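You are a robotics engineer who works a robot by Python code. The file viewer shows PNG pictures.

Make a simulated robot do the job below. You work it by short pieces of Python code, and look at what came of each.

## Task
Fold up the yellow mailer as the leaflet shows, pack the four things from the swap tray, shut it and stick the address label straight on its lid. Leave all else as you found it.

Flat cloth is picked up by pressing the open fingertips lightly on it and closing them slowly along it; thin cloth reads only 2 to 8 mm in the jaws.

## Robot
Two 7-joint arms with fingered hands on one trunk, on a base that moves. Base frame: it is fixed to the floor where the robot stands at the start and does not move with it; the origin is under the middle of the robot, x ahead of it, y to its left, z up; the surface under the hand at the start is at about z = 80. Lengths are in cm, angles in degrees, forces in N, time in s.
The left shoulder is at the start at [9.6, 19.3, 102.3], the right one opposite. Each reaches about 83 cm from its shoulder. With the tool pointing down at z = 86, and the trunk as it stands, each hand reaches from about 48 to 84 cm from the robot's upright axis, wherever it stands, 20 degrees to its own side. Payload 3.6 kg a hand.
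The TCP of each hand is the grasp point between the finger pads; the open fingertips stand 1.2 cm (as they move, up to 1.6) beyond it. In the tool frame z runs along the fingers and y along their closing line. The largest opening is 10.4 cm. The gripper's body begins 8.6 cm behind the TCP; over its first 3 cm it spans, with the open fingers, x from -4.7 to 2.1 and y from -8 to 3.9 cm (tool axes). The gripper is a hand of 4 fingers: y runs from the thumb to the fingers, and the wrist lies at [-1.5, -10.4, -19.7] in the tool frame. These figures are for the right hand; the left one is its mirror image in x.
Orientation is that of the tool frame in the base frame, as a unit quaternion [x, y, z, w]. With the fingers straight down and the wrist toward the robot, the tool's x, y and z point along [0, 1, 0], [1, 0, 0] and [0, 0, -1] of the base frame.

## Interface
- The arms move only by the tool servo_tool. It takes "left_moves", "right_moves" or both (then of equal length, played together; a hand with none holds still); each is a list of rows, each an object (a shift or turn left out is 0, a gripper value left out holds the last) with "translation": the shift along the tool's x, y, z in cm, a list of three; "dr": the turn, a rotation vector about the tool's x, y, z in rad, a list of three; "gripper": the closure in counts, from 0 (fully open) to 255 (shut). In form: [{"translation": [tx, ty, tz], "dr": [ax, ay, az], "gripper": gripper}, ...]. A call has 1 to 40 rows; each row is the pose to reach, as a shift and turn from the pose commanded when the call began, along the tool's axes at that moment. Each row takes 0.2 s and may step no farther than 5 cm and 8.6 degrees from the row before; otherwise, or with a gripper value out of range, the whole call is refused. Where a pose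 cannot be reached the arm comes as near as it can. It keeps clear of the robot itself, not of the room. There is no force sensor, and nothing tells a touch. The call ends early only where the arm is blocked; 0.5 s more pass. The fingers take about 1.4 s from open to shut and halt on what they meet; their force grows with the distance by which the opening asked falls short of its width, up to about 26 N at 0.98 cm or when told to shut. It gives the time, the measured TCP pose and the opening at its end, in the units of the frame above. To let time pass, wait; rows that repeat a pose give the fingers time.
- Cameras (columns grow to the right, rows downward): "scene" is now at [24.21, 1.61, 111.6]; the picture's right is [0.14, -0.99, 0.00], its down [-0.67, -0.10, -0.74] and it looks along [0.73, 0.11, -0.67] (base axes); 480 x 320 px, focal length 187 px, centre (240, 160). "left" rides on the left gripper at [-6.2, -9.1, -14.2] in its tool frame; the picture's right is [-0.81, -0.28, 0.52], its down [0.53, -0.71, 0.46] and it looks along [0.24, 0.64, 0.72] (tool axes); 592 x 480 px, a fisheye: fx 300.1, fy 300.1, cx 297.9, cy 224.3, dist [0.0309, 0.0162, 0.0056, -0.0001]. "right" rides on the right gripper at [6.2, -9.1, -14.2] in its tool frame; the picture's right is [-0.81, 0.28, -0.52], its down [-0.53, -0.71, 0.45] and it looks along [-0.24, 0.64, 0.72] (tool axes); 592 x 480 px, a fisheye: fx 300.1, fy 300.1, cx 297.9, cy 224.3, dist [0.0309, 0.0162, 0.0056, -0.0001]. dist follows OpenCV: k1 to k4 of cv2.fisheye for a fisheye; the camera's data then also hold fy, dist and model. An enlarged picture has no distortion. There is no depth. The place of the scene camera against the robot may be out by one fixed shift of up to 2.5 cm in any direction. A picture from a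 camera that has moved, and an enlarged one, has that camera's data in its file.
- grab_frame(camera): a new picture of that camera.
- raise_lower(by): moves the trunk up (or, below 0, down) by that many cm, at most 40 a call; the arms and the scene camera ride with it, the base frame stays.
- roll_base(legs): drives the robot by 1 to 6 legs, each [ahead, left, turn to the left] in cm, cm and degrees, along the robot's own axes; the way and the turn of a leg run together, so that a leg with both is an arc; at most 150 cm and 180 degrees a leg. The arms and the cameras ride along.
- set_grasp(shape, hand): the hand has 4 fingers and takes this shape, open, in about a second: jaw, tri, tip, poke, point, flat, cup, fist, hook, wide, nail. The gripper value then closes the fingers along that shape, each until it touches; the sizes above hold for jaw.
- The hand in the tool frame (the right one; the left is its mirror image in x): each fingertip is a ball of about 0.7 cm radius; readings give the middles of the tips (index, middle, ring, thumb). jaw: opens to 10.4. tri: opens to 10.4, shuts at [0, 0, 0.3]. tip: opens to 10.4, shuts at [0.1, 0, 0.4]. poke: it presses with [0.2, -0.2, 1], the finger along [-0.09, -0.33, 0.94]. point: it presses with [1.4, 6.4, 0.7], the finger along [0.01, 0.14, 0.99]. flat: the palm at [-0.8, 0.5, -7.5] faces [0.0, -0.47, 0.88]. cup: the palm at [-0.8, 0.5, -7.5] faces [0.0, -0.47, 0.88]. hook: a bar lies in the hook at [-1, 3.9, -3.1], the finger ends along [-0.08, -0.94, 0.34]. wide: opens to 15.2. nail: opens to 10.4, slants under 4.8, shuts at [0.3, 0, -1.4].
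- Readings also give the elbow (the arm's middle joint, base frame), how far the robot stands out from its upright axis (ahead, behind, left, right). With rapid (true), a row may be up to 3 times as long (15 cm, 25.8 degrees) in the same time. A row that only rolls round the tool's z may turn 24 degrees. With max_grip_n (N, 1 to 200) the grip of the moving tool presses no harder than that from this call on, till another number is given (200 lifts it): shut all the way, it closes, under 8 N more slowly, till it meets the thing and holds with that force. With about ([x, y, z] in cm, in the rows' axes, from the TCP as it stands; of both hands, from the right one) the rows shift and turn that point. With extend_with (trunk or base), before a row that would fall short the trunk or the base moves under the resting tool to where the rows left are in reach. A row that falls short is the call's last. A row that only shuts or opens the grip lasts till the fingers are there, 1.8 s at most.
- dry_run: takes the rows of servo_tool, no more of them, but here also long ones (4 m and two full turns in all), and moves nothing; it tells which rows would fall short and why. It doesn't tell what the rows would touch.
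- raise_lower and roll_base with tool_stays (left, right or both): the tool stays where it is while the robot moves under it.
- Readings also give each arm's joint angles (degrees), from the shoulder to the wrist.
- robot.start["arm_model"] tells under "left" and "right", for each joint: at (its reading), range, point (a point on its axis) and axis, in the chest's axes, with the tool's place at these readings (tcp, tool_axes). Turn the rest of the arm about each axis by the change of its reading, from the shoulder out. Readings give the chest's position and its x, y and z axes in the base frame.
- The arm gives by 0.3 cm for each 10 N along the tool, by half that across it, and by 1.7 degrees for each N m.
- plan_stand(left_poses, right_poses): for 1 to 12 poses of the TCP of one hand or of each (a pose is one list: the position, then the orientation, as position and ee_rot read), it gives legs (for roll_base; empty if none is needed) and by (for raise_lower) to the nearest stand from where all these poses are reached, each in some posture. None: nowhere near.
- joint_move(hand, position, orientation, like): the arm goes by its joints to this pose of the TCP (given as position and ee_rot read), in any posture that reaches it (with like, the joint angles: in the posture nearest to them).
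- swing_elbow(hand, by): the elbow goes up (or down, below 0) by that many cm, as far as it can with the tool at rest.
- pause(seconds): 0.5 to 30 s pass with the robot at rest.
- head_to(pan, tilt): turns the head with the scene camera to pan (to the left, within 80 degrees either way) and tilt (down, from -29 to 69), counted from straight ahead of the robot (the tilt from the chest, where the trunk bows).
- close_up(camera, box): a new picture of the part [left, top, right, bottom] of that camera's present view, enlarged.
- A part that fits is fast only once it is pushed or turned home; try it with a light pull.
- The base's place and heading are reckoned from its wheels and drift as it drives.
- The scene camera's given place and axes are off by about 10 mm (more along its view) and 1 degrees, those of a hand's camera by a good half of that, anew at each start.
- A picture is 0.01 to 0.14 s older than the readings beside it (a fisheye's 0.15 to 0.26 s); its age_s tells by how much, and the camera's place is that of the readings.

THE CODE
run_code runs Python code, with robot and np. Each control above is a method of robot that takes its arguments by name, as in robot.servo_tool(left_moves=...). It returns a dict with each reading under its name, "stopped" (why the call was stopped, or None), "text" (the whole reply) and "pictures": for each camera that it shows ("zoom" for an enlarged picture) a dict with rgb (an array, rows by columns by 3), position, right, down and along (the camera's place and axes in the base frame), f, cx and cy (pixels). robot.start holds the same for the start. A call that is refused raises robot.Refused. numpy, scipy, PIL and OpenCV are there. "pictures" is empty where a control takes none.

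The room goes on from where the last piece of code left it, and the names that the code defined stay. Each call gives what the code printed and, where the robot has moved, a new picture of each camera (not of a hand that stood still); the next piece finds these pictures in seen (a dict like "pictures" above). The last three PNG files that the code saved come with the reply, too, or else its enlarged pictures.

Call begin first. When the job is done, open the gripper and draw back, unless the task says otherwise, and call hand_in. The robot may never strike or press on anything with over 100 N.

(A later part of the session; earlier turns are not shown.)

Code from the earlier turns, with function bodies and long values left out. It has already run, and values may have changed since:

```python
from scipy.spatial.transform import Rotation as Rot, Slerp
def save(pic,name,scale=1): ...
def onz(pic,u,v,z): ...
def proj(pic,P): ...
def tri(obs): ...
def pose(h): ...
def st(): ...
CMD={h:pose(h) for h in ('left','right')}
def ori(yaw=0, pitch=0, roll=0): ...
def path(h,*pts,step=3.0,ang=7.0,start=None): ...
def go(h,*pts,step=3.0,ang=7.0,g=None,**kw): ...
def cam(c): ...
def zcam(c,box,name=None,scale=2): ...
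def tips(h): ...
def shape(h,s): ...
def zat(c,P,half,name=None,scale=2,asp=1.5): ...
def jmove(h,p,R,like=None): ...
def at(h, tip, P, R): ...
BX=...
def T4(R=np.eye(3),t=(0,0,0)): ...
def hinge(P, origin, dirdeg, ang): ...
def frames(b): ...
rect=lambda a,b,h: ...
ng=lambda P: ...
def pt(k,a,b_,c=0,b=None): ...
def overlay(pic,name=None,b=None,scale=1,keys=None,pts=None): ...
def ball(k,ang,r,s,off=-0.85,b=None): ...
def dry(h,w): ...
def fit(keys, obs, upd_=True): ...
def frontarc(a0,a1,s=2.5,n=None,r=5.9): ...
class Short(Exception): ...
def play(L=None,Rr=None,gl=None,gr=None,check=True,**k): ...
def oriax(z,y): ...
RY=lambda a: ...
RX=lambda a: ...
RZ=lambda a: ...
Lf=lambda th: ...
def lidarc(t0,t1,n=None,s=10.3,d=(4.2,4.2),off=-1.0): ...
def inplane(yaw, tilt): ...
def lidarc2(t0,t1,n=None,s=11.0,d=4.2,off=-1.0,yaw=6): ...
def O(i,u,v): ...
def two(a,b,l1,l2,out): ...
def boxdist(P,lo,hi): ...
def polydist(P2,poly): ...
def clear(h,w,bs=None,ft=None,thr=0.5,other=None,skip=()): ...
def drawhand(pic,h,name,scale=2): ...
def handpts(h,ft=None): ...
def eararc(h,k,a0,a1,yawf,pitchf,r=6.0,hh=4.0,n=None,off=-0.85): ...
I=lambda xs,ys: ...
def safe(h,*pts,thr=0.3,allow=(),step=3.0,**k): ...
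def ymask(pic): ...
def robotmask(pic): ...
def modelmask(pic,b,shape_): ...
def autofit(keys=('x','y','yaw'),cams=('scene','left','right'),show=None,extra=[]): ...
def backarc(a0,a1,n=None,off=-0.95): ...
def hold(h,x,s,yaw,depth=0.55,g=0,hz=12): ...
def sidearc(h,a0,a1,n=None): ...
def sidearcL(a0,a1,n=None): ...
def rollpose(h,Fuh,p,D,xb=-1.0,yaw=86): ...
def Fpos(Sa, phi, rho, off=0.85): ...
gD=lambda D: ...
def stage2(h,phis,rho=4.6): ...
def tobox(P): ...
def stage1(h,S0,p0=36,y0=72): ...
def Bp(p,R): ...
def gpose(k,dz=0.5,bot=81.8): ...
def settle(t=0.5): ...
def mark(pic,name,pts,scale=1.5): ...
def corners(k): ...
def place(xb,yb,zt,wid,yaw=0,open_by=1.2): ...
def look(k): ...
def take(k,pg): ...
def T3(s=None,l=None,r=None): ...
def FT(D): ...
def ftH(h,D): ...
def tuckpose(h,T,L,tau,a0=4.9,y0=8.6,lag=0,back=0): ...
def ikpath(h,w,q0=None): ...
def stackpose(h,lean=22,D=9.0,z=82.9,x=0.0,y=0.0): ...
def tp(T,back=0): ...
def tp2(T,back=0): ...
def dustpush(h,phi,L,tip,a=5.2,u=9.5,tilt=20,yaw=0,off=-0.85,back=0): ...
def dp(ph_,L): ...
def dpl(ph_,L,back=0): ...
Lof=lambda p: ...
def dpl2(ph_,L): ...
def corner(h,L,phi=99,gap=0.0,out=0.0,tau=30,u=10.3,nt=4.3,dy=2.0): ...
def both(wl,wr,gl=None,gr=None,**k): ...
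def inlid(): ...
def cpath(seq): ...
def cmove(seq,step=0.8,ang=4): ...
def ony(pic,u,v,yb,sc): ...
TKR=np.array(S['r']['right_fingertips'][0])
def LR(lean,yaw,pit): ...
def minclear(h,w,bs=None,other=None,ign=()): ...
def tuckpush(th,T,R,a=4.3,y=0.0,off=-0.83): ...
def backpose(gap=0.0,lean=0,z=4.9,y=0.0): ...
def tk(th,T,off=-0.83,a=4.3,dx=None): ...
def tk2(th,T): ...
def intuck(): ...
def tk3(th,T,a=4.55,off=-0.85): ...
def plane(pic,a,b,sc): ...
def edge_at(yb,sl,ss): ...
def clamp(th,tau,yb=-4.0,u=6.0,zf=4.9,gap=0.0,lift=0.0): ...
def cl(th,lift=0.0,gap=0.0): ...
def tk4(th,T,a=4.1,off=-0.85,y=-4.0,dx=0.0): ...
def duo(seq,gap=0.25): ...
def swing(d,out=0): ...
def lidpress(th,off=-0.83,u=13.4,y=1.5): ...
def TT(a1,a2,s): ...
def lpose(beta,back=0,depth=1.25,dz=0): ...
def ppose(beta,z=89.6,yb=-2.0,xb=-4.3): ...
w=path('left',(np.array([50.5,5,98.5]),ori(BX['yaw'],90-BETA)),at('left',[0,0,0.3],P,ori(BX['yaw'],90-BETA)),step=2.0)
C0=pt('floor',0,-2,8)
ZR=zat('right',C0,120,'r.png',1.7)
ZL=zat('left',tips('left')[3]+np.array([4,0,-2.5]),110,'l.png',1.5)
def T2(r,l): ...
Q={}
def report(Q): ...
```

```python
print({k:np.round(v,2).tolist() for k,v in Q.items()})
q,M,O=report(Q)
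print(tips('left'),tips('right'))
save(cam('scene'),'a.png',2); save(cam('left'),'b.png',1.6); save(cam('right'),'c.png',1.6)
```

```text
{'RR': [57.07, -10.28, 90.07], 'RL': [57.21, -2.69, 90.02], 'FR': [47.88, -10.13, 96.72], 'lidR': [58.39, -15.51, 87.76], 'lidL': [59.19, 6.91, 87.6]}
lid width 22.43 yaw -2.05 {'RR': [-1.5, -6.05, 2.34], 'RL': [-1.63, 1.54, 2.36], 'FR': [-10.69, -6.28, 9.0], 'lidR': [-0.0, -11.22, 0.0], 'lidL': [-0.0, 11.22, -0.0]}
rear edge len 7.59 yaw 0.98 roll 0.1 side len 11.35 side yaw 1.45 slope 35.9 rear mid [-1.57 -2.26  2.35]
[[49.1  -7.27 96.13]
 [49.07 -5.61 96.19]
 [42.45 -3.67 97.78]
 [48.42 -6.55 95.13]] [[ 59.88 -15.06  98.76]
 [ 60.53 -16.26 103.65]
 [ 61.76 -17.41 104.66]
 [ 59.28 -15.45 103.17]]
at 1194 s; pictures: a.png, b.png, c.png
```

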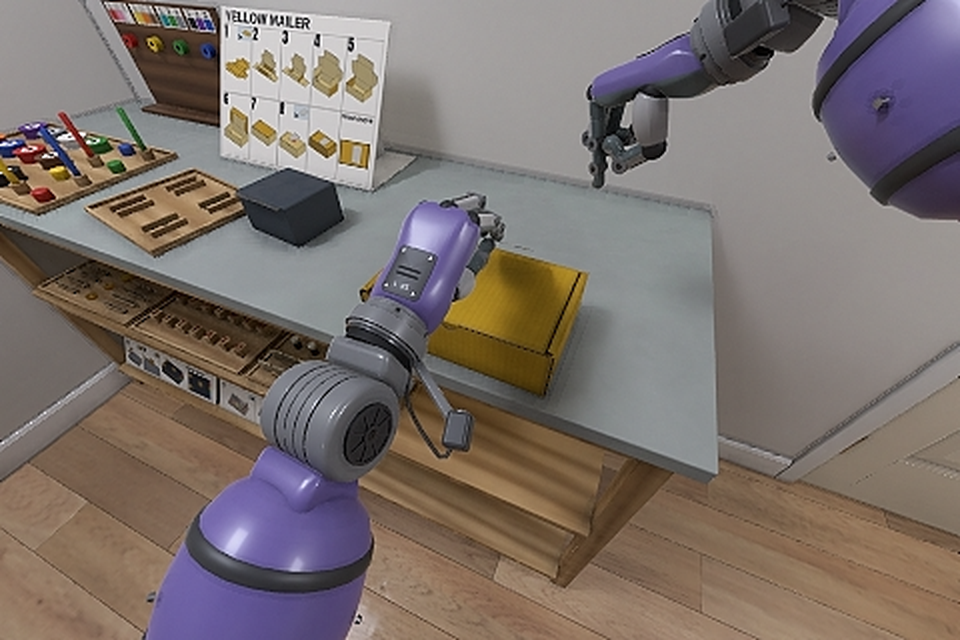

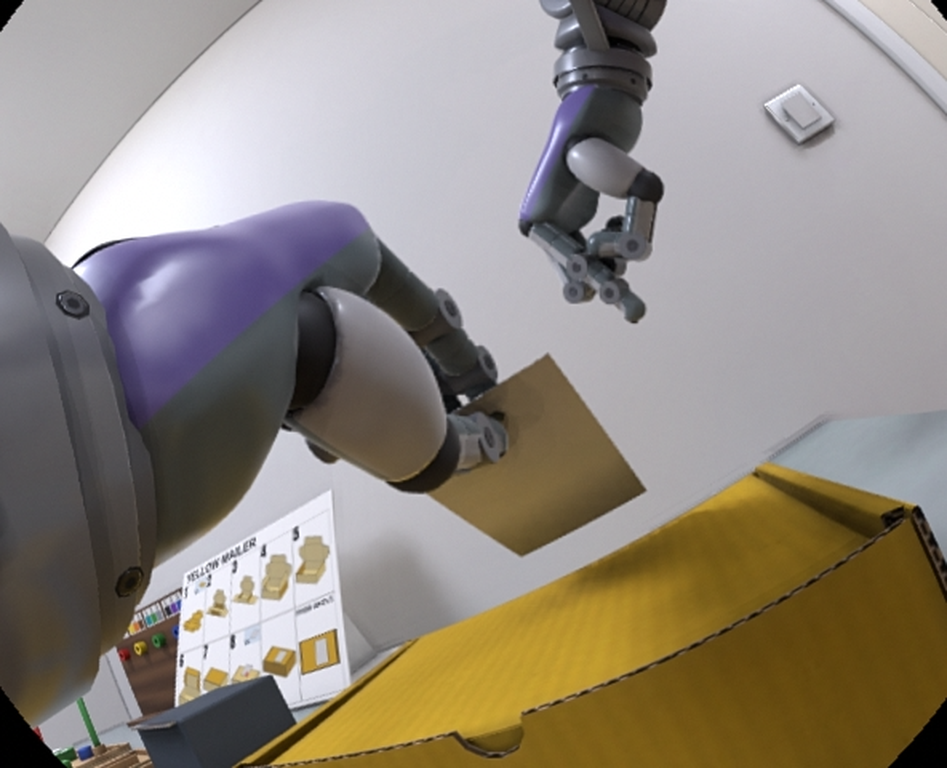

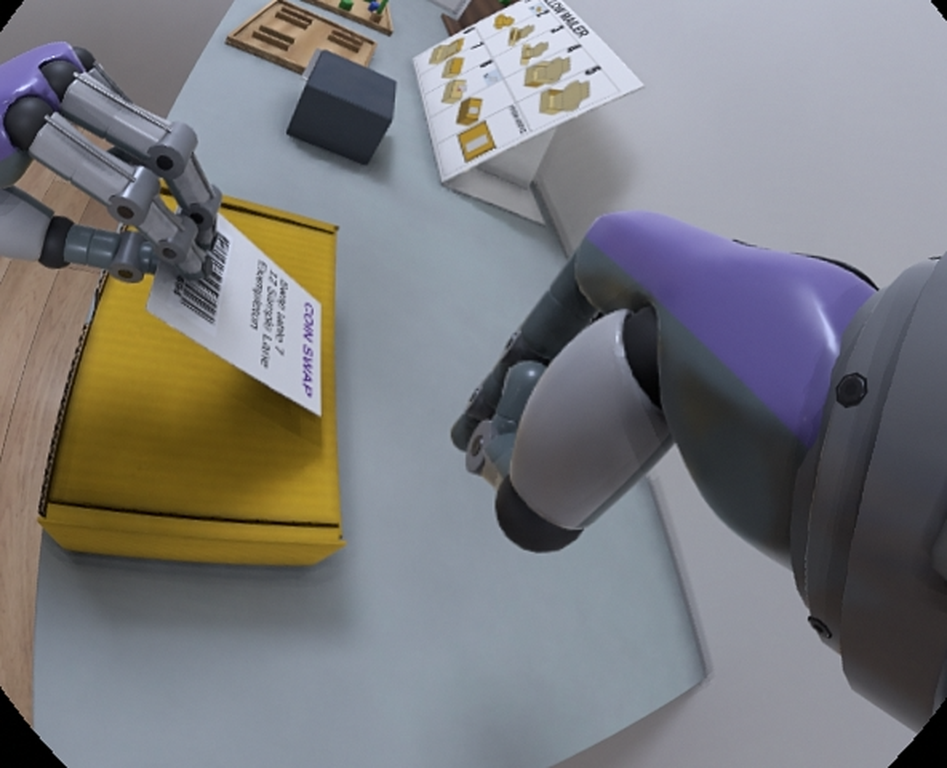

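```python
z=zcam('scene',[135,48,195,88],'a.png',2)
z=zcam('left',[150,380,230,445],'b.png',1.6)
z=zcam('right',[262,55,342,120],'c.png',1.6)
```

```text
at 1194 s; pictures: a.png, b.png, c.png
```

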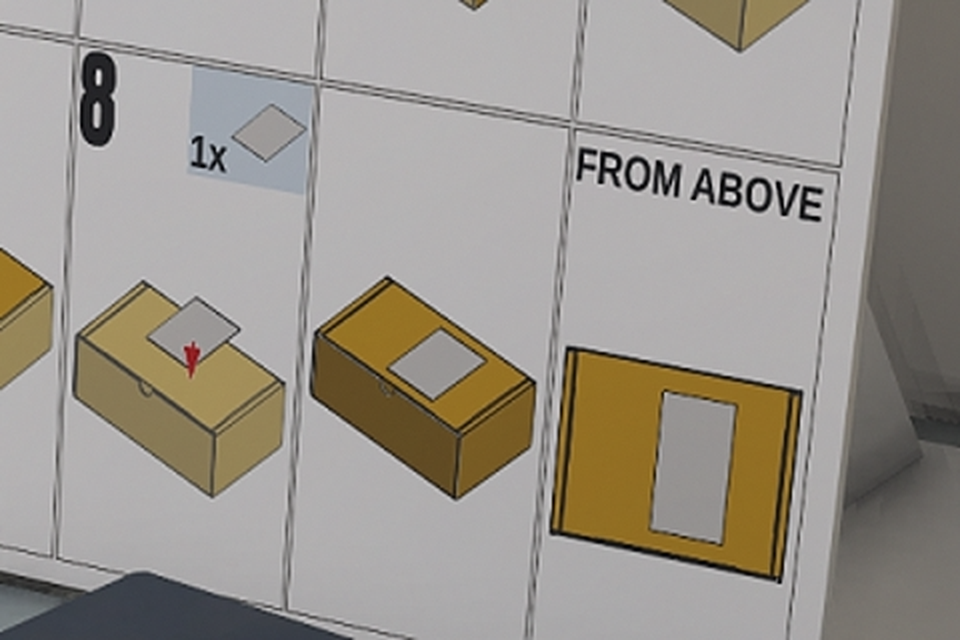

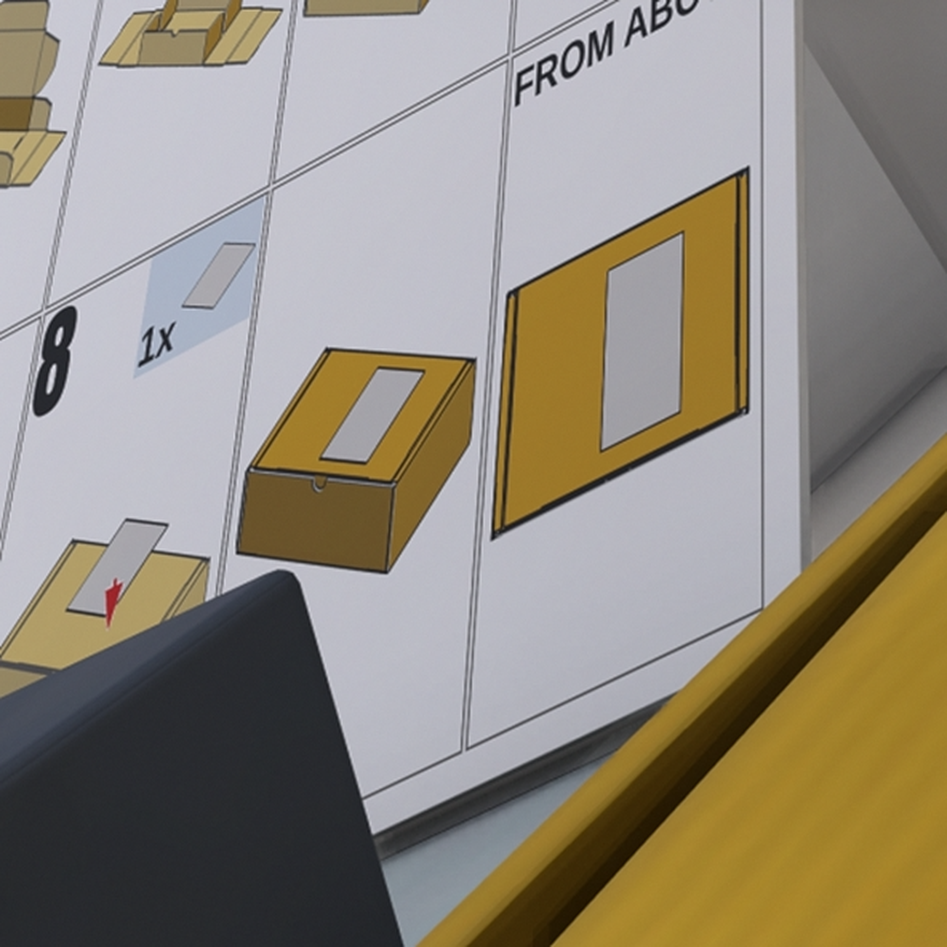

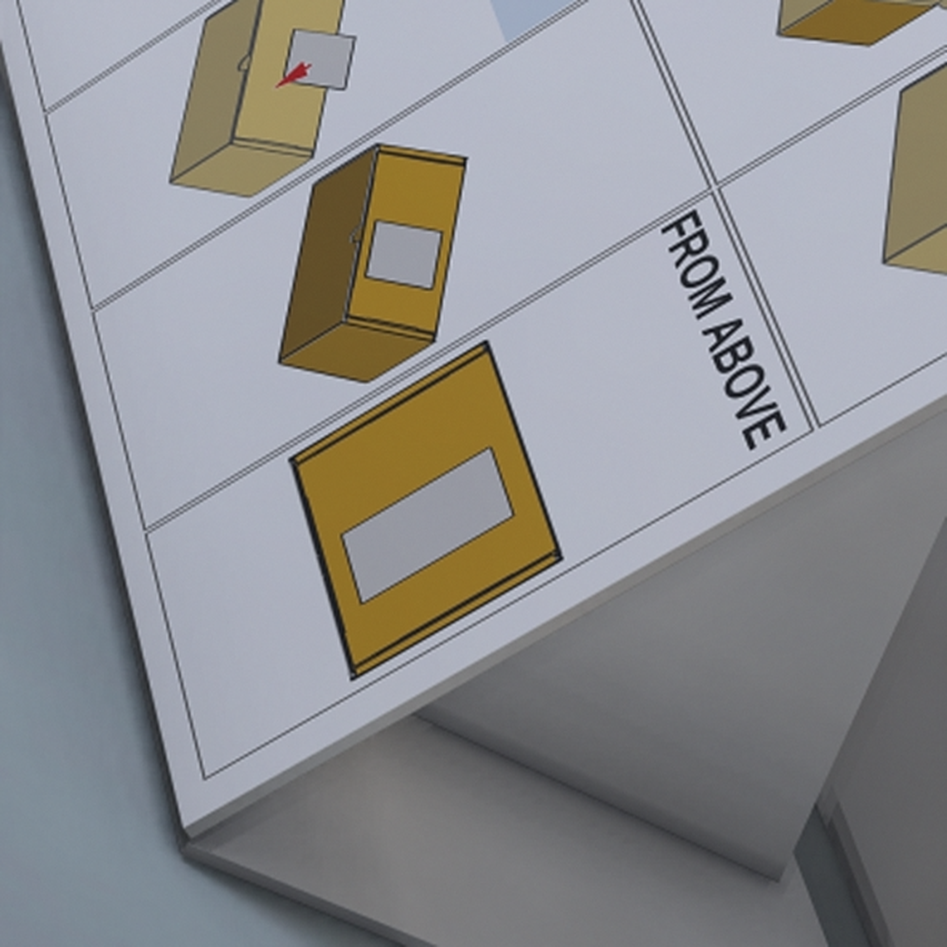

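```python
E=(Q['RL']+Q['RR'])/2
p,R=CMD['left']
dR=Rot.from_euler('z',-1.2,degrees=True)
sh=M@np.array([-0.25,0.25,0])+np.array([0,0,-1.75])
p1=E+dR.apply(p-E)+sh
print(p,p1)
go('left',(p1,dR*R),step=0.6,max_grip_n=5)
settle(0.6)
ZR=zat('right',pt('floor',0,-2,8),120,'a.png',1.7)
ZL=zat('left',pt('floor',3,-2,8),120,'b.png',1.5)
st()
```

```text
[48.63 -6.38 95.62] [48.39 -5.94 93.87]
left at [48.23 -6.05 93.82] err [-0.16 -0.1  -0.05] 0.2 deg w 0.5
left [48.25 -6.05 93.85] y [ 0.41 -0.02  0.91] z [ 0.91 -0.05 -0.41] w 0.5 tri J [19.5, 0.1, -1.2, 131.0, 8.2, -16.2, -7.6] elb [-0.6  -2.75 80.87]
right [ 60.13 -15.15  99.12] y [0.47 0.88 0.09] z [ 0.04  0.08 -1.  ] w 0.0 poke J [108.1, 6.5, -48.7, 61.4, 69.7, -75.9, -18.3] elb [ 33.97 -42.77 106.82]
t 1196.0 base [4.52, -46.36, 17.2] trunk [-35.4, 18.3] chest [  1.52 -22.14 113.11]
at 1196 s; pictures: scene, left, a.png, b.png
```

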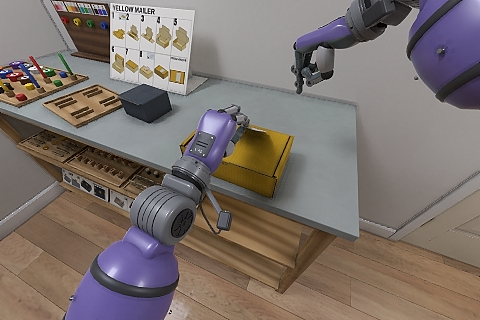

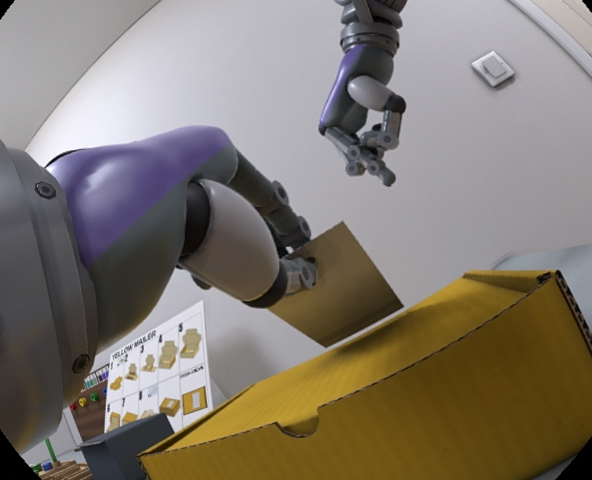

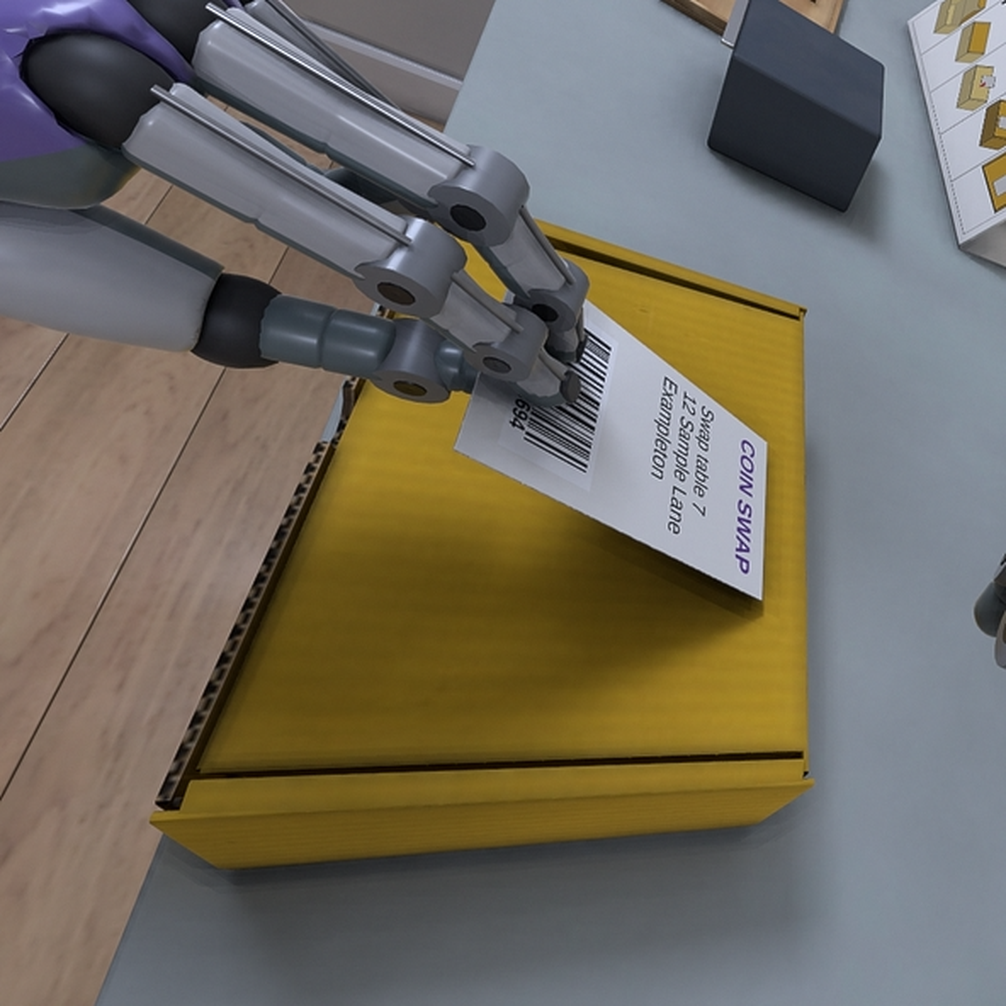

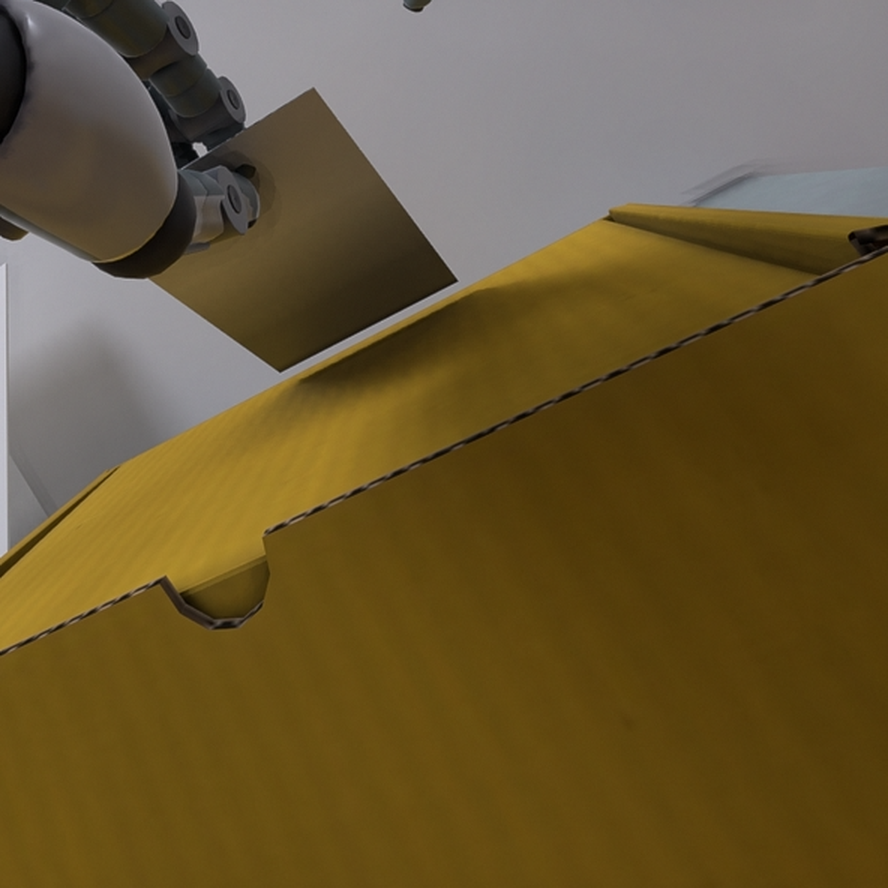

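```python
Q0=dict(Q)
obs={'RR':((762,600),(458,281)),'RL':((767,441),(280,372)),'FR':((454,449),(314,87)),'lidR':((805,753),(603,219)),'lidL':((801,320),(114,469))}
Q={}
for k,(r,l) in obs.items():
    Q[k],res=T2(r,l); print(k,Q[k].round(2),res)
q,M,O=report(Q)
Qb=dict(Q); Qb['lidR']=Q0['lidR']; Qb['lidL']=Q0['lidL']; report(Qb)
```

```text
RR [ 56.83 -10.04  88.3 ] 0.1
RL [57.05 -2.46 88.36] 0.11
FR [47.65 -9.83 95.  ] 0.09
lidR [ 58.5  -15.6   87.68] 0.07
lidL [59.05  6.84 87.65] 0.09
lid width 22.45 yaw -1.4 {'RR': [-1.81, -5.71, 0.63], 'RL': [-1.77, 1.87, 0.7], 'FR': [-10.99, -5.73, 7.33], 'lidR': [-0.0, -11.23, -0.0], 'lidL': [0.0, 11.23, -0.0]}
rear edge len 7.58 yaw -0.29 roll 0.5 side len 11.37 side yaw 0.13 slope 36.1 rear mid [-1.79 -1.92  0.66]
lid width 22.43 yaw -2.05 {'RR': [-1.76, -5.81, 0.58], 'RL': [-1.8, 1.77, 0.69], 'FR': [-10.94, -5.97, 7.28], 'lidR': [-0.0, -11.22, 0.0], 'lidL': [-0.0, 11.22, -0.0]}
rear edge len 7.58 yaw 0.36 roll 0.84 side len 11.37 side yaw 1.03 slope 36.1 rear mid [-1.78 -2.02  0.64]
at 1196 s; pictures: none, as the robot has not moved
```

```python
p,R=CMD['left']
PL0=p+np.array([0,0,-0.66]); RL0=R.copy() if hasattr(R,'copy') else R
yawb=np.radians(-1.9); exb=np.array([np.cos(yawb),np.sin(yawb),0]); eyb=np.array([-exb[1],exb[0],0]); ezb=np.array([0,0,1.])
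def arc(s,r=10.15):
    s0=np.radians(36); s=np.radians(s)
    return PL0+r*(-(np.cos(s)-np.cos(s0))*exb+(np.sin(s)-np.sin(s0))*ezb)
w=path('left',(PL0,RL0),step=0.35)+[(arc(s),RL0) for s in np.linspace(34,24,6)]
play(L=w,max_grip_n=5)
settle(0.6)
ZR=zat('right',pt('floor',0,-2,8),120,'a.png',1.7)
ZL=zat('left',pt('floor',3,-2,8),120,'b.png',1.5)
st()
```

```text
left at [47.23 -5.91 91.3 ] err [-0.1   0.   -0.07] 0.2 deg w 0.5
left [47.24 -5.9  91.29] y [ 0.41 -0.02  0.91] z [ 0.91 -0.05 -0.41] w 0.5 tri J [15.7, 1.2, -1.5, 128.8, 8.6, -10.2, -7.5] elb [-2.72 -2.51 81.19]
right [ 60.13 -15.15  99.11] y [0.47 0.88 0.09] z [ 0.04  0.08 -1.  ] w 0.0 poke J [108.1, 6.5, -48.7, 61.4, 69.7, -75.9, -18.3] elb [ 33.97 -42.77 106.82]
t 1198.5 base [4.52, -46.36, 17.2] trunk [-35.4, 18.3] chest [  1.52 -22.14 113.11]
at 1198 s; pictures: scene, left, a.png, b.png
```

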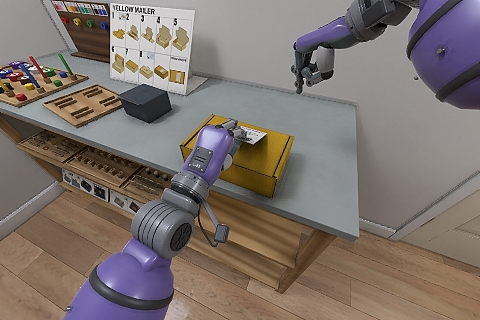

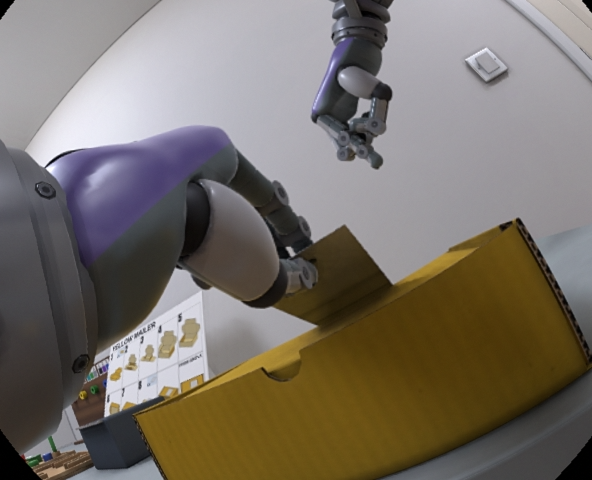

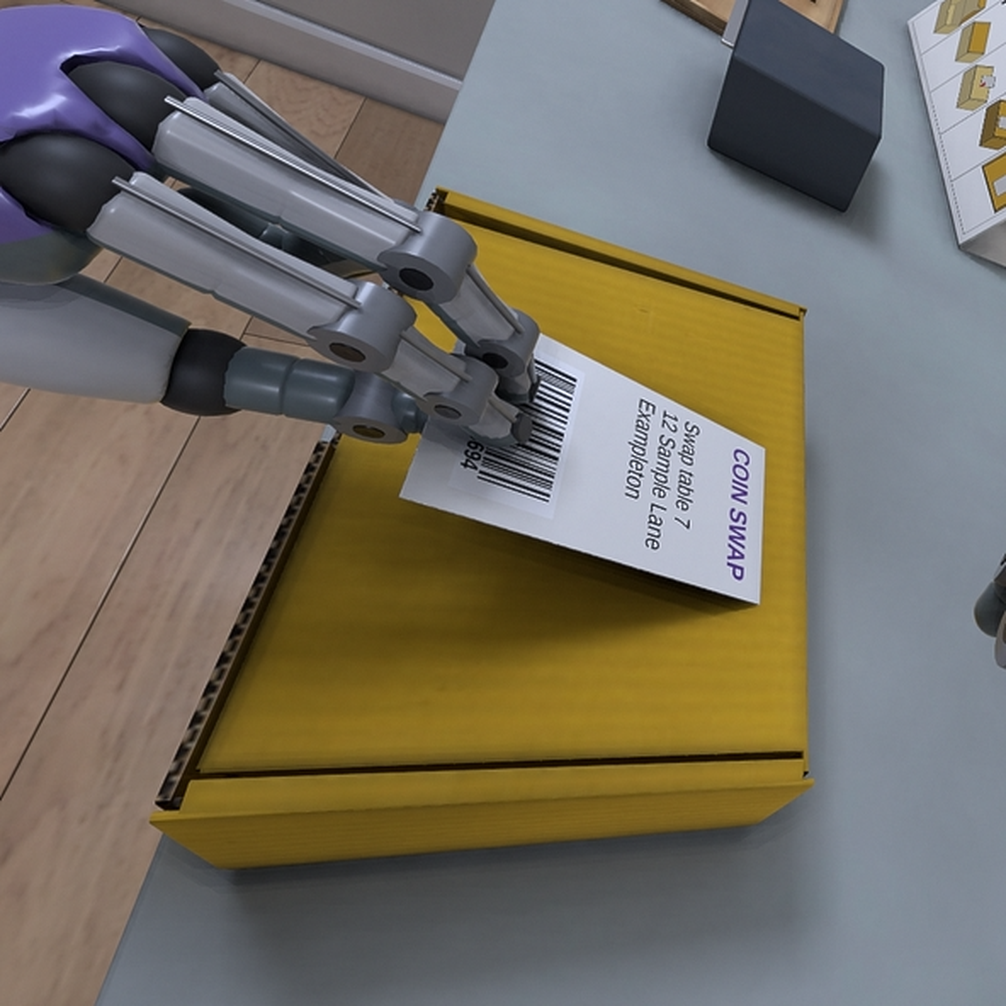

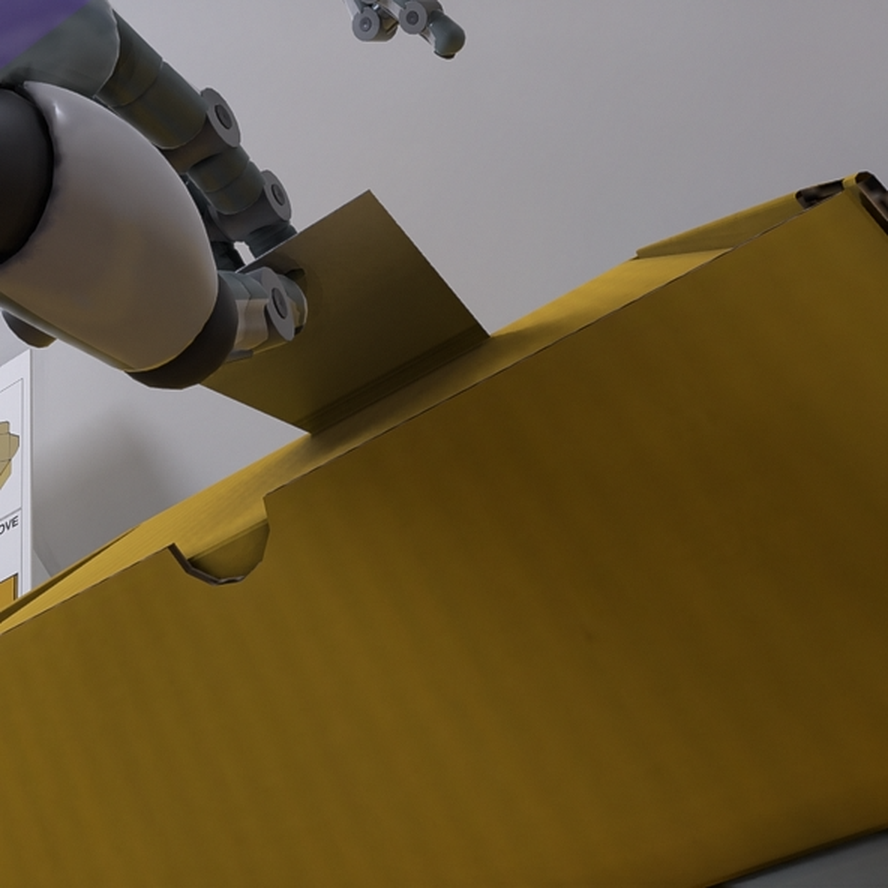

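```python
obs={'RR':((759,604),(491,335)),'RL':((764,447),(312,434)),'FR':((400,497),(370,189)),'lidR':((805,753),(630,258)),'lidL':((801,320),(141,523))}
Q={}
for k,(r,l) in obs.items():
    Q[k],res=T2(r,l); print(k,Q[k].round(2),res)
q,M,O=report(Q)
w=[(arc(s),RL0) for s in np.linspace(22,15,5)]
print(w[-1][0]); clear('left',w,thr=1.5)
play(L=w,max_grip_n=5)
settle(0.6)
ZR=zat('right',pt('floor',0,-2,8),120,'a.png',1.7)
ZL=zat('left',pt('floor',3,-2,8),120,'b.png',1.5)
st()
```

```text
RR [56.88 -9.98 87.71] 0.14
RL [57.13 -2.35 87.68] 0.16
FR [46.5  -9.68 92.18] 0.1
lidR [ 58.5  -15.62  87.67] 0.09
lidL [59.06  6.73 87.65] 0.01
lid width 22.36 yaw -1.43 {'RR': [-1.76, -5.59, 0.05], 'RL': [-1.71, 2.05, 0.02], 'FR': [-12.15, -5.54, 4.52], 'lidR': [-0.0, -11.18, 0.0], 'lidL': [0.0, 11.18, 0.0]}
rear edge len 7.63 yaw -0.41 roll -0.2 side len 11.31 side yaw -0.22 slope 23.3 rear mid [-1.74 -1.77  0.04]
[46.8  -5.89 89.87]
left 5 rows; near: {'F/thumb': (0.1, 4), 'L/thumb': (0.2, 4), 'T/thumb': (0.2, 4)}
left at [46.46 -6.1  90.02] err [-0.34 -0.21  0.15] 0.2 deg w 0.45
left [46.47 -6.1  90.02] y [ 0.41 -0.02  0.91] z [ 0.91 -0.05 -0.41] w 0.45 tri J [13.8, 1.5, -1.8, 127.4, 8.7, -6.8, -7.5] elb [-3.61 -2.15 81.46]
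right [ 60.13 -15.15  99.12] y [0.47 0.88 0.09] z [ 0.04  0.08 -1.  ] w 0.0 poke J [108.1, 6.5, -48.7, 61.4, 69.7, -75.9, -18.3] elb [ 33.97 -42.77 106.82]
t 1200.3 base [4.52, -46.36, 17.2] trunk [-35.4, 18.3] chest [  1.52 -22.14 113.11]
at 1200 s; pictures: scene, left, a.png, b.png
```

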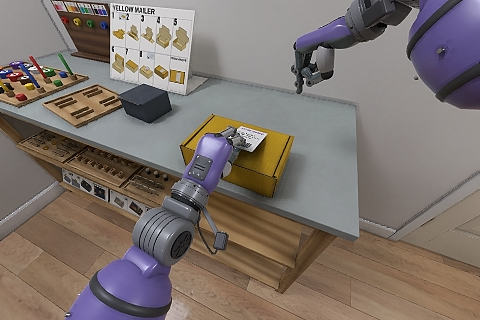

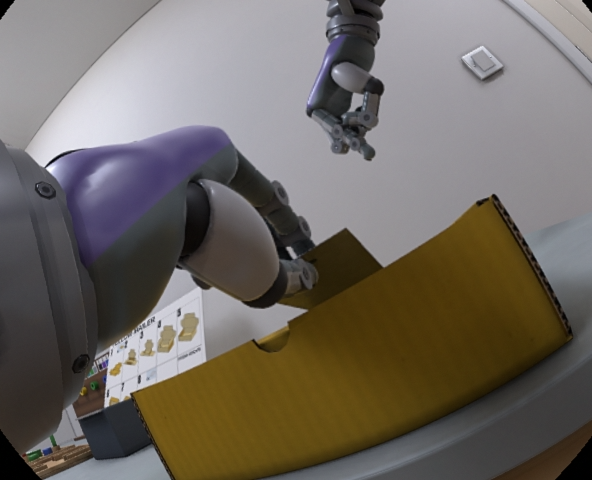

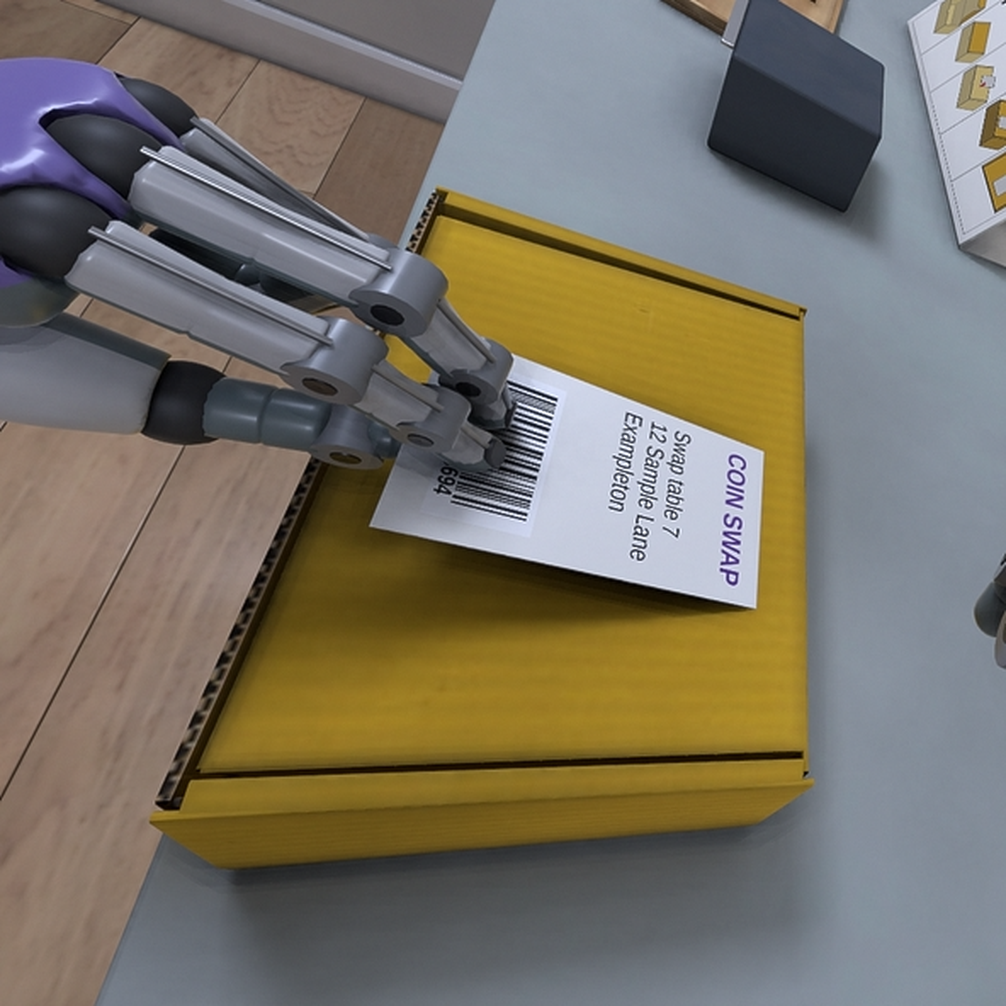

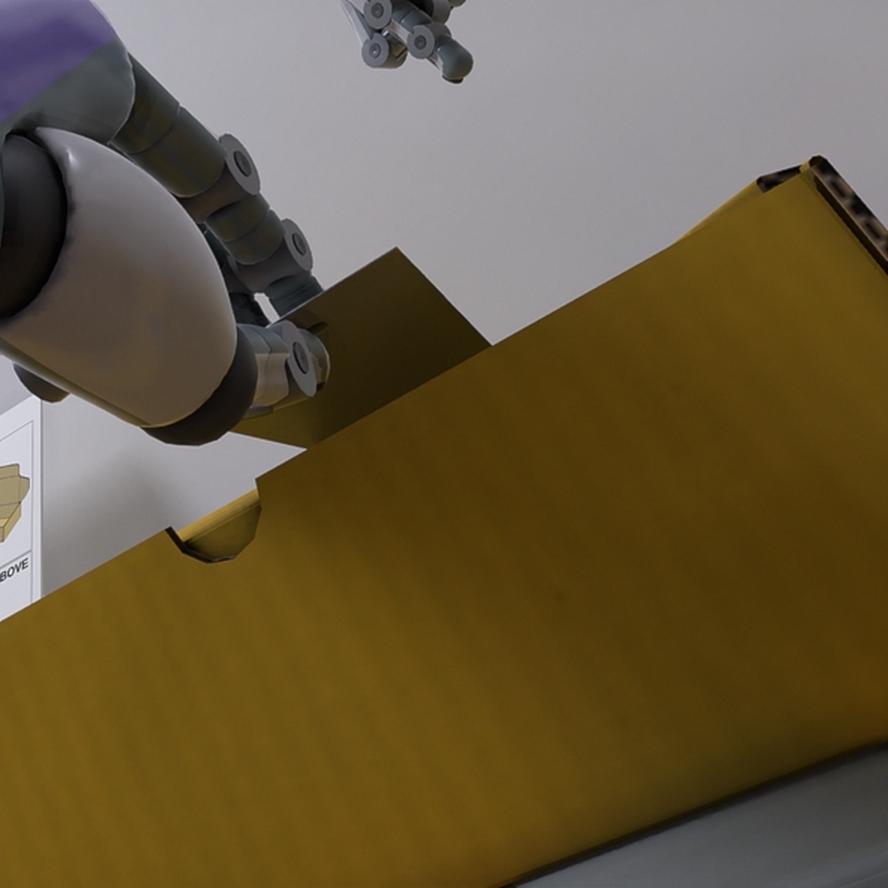

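```python
def R2(r,z): return onz(ZR,(r[0]+.5)/1.7-.5,(r[1]+.5)/1.7-.5,z)
Q={'RR':R2((756,608),87.68),'RL':R2((763,451),87.68),'lidR':R2((805,753),87.67),'lidL':R2((801,320),87.67)}
Q['FR'],res=T2((370,527),(397,247)); print(res)
print({k:v.round(2) for k,v in Q.items()})
q,M,O=report(Q)
for z in (87.2,87.35,87.5):
    a=R2((199,773),z); b=R2((442,215),z); print(z,((a-O)@M).round(2),((b-O)@M).round(2))
print(tips('left'))
```

```text
0.01
{'RR': array([56.79, -9.99, 87.68]), 'RL': array([57.07, -2.39, 87.68]), 'lidR': array([ 58.53, -15.53,  87.67]), 'lidL': array([59.06,  6.69, 87.67]), 'FR': array([45.8 , -9.64, 90.53])}
lid width 22.23 yaw -1.36 {'RR': [-1.87, -5.62, 0.01], 'RL': [-1.77, 1.99, 0.01], 'lidR': [0.0, -11.11, 0.0], 'lidL': [0.0, 11.11, 0.0], 'FR': [-12.87, -5.53, 2.86]}
rear edge len 7.61 yaw -0.74 roll 0.0 side len 11.37 side yaw -0.45 slope 14.5 rear mid [-1.82 -1.81  0.01]
87.2 [-14.93 -11.03  -0.47] [-14.87  11.14  -0.47]
87.35 [-14.89 -11.06  -0.32] [-14.83  10.97  -0.32]
87.5 [-14.85 -11.1   -0.17] [-14.79  10.8   -0.17]
[[47.11 -6.93 90.64]
 [47.1  -5.28 90.71]
 [40.5  -3.24 92.3 ]
 [46.36 -6.21 89.48]]
at 1200 s; pictures: none, as the robot has not moved
```

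```python
print(TKR)
RP=CMD['right'][1]
PB=O+M@np.array([-2.95,-1.81,0])
print(PB)
w=path('right',at('right',TKR,PB+[0,0,9],RP),at('right',TKR,PB+[0,0,2.0],RP),step=2.0)
clear('right',w,thr=2.0)
play(Rr=w)
wl=[(arc(s),RL0) for s in (13.5,12.3)]
play(L=wl,max_grip_n=5)
settle(0.6)
print(tips('right')[0],tips('left'))
ZR=zat('right',PB+[-3,0,0],130,'a.png',1.7)
ZL=zat('left',pt('floor',3,-2,8),120,'b.png',1.5)
ZS=zat('scene',PB+[-4,0,0],45,'c.png',2)
```

```text
[ 0.13 -0.03  0.31]
[55.8  -6.16 87.67]
right 9 rows; near: {'L/index': (1.5, 8)}
right at [56.15 -6.13 89.89] err [ 0.23  0.08 -0.09] 0.2 deg w 0.0
left at [46.49 -5.85 89.45] err [-0.2   0.04  0.04] 0.2 deg w 0.45
[55.91 -6.06 89.57] [[47.13 -6.68 90.08]
 [47.12 -5.02 90.15]
 [40.53 -2.99 91.74]
 [46.39 -5.95 88.92]]
at 1204 s; pictures: scene, right, left, a.png, b.png, c.png
```

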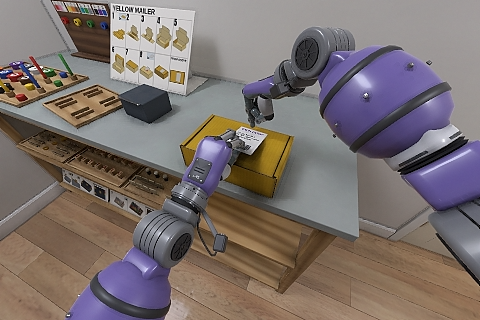

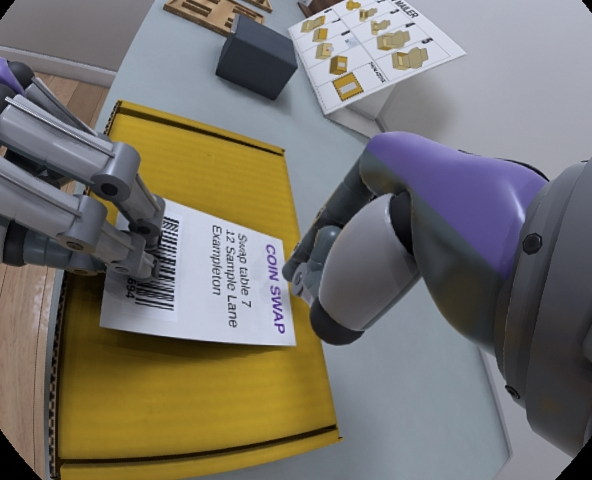

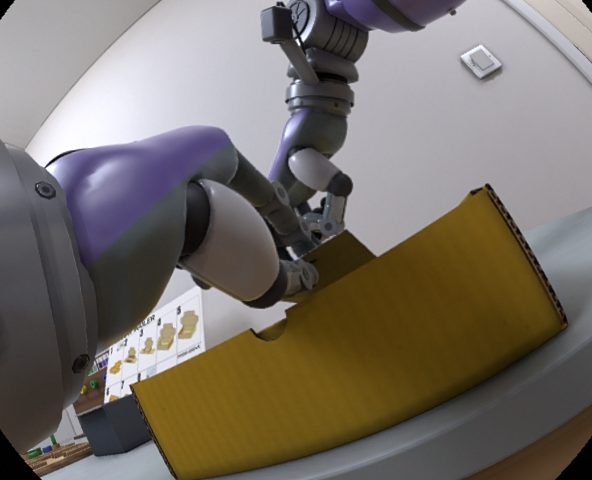

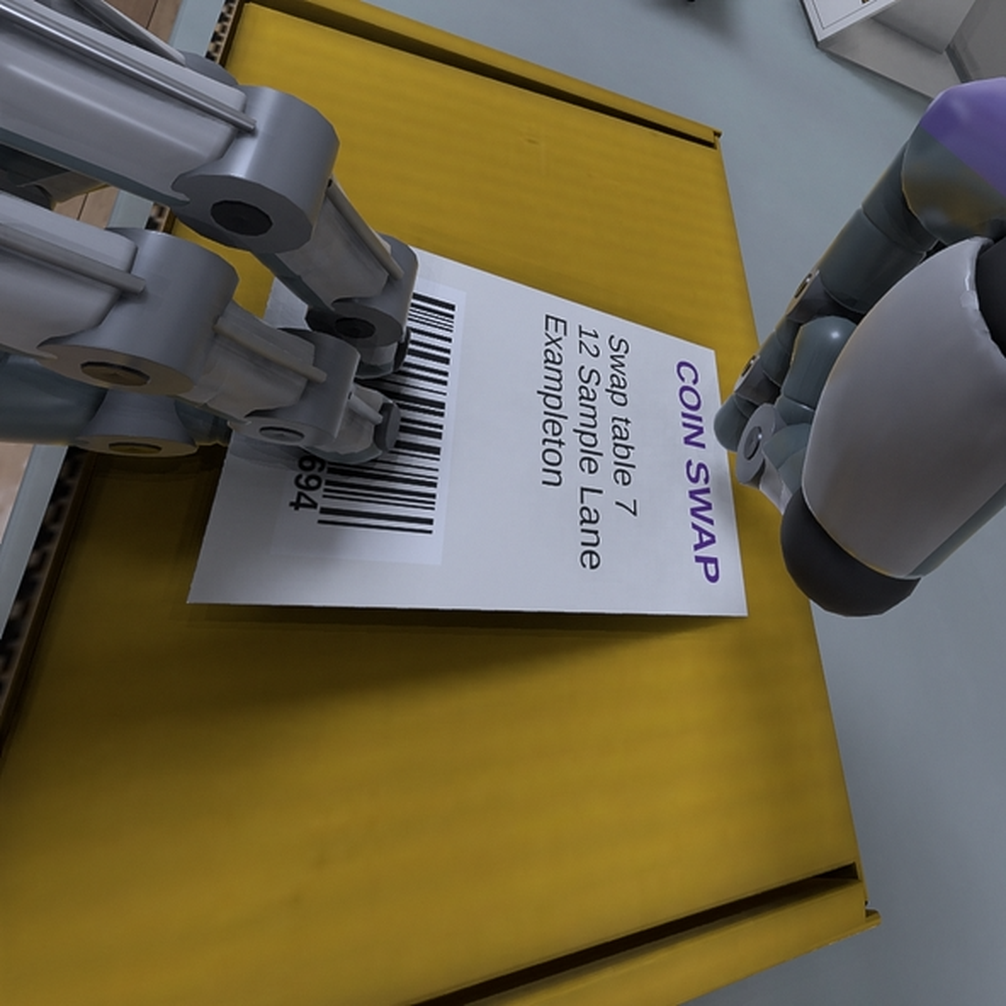

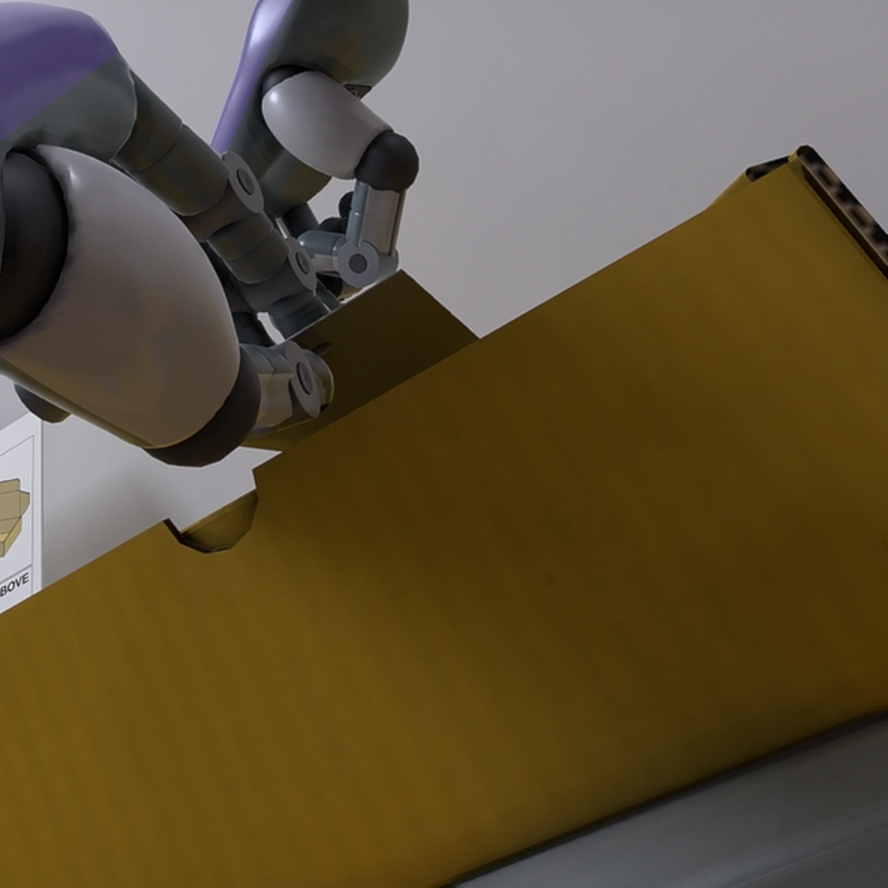

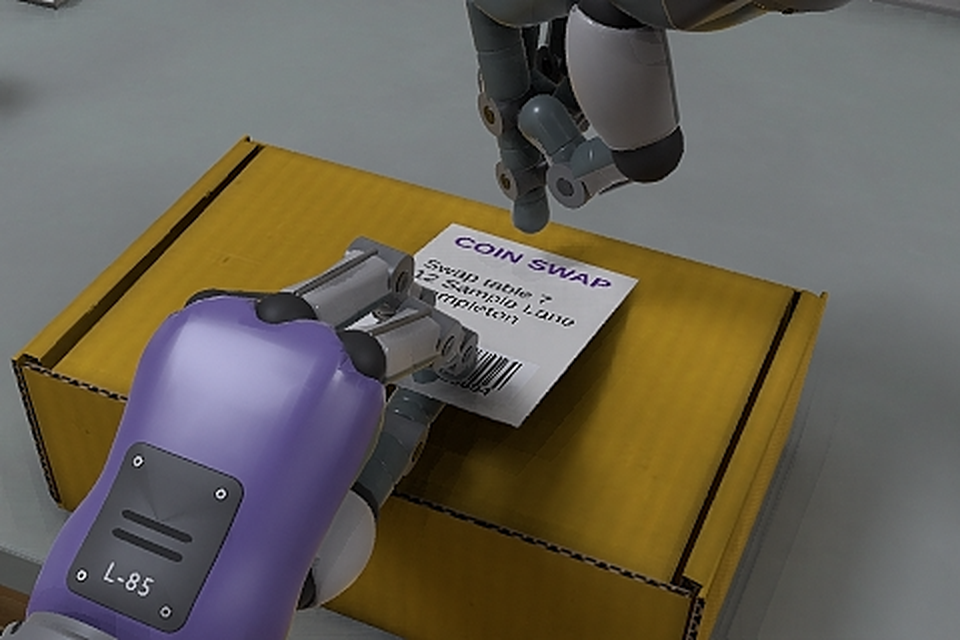

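```python
def TS(r,s):
    P,res=tri([(ZR,(r[0]+.5)/1.7-.5,(r[1]+.5)/1.7-.5),(ZS,(s[0]+.5)/2-.5,(s[1]+.5)/2-.5)]); return P,round(res[0],2)
o={'ball':((738,424),(531,214)),'RL':((714,350),(452,223)),'RR':((747,616),(638,280)),'FR':((188,602),(517,428)),'lidR':((858,863),(797,291)),'lidL':((714,146),(265,145))}
Q={}
for k,(r,s) in o.items():
    Q[k],res=TS(r,s); print(k,Q[k].round(2),res)
report(Q); print(tips('right')[0])
print(proj(ZR,tips('right')[0])*1.7)
```

```text
ball [55.97 -6.3  89.67] 0.02
RL [57.26 -2.74 87.4 ] 0.01
RR [ 56.84 -10.38  87.35] 0.05
FR [45.52 -9.76 89.62] 0.02
lidR [ 58.73 -15.87  87.27] 0.06
lidL [58.68  6.09 87.74] 0.02
lid width 21.97 yaw 0.15 {'ball': [-2.74, -1.36, 2.19], 'RL': [-1.45, 2.14, -0.15], 'RR': [-1.88, -5.49, -0.04], 'FR': [-13.2, -4.79, 2.22], 'lidR': [0.0, -10.98, -0.0], 'lidL': [0.0, 10.98, -0.0]}
rear edge len 7.65 yaw -3.28 roll -0.83 side len 11.56 side yaw -3.53 slope 11.3 rear mid [-1.66 -1.67 -0.1 ]
[55.91 -6.06 89.57]
[[732.15 417.03]]
at 1204 s; pictures: none, as the robot has not moved
```

```python
PB2=np.array([55.45,-6.25,0])
for z in (89.0,88.6,88.35):
    go('right',at('right',TKR,PB2+[0,0,z],RP),step=0.4)
    print(z,tips('right')[0].round(2),(pose('right')[1].inv().apply(tips('right')[0]-pose('right')[0])).round(2),tips('left')[3].round(2))
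settle(0.5)
ZR=zat('right',PB+[-3,0,0],130,'a.png',1.7)
ZS=zat('scene',PB+[-4,0,0],45,'c.png',2)
```

```text
right at [55.69 -6.41 89.4 ] err [ 0.12 -0.1   0.09] 0.2 deg w 0.0
89.0 [55.44 -6.33 89.05] [ 0.26 -0.07  0.34] [46.39 -5.95 88.93]
right at [55.61 -6.37 88.96] err [ 0.04 -0.06  0.05] 0.2 deg w 0.0
88.6 [55.36 -6.28 88.61] [ 0.26 -0.07  0.34] [46.39 -5.95 88.92]
right at [55.66 -6.36 88.97] err [ 0.1  -0.05  0.31] 0.3 deg w 0.0
88.35 [55.42 -6.27 88.62] [ 0.26 -0.07  0.34] [46.38 -5.96 88.92]
at 1206 s; pictures: scene, right, a.png, c.png
```

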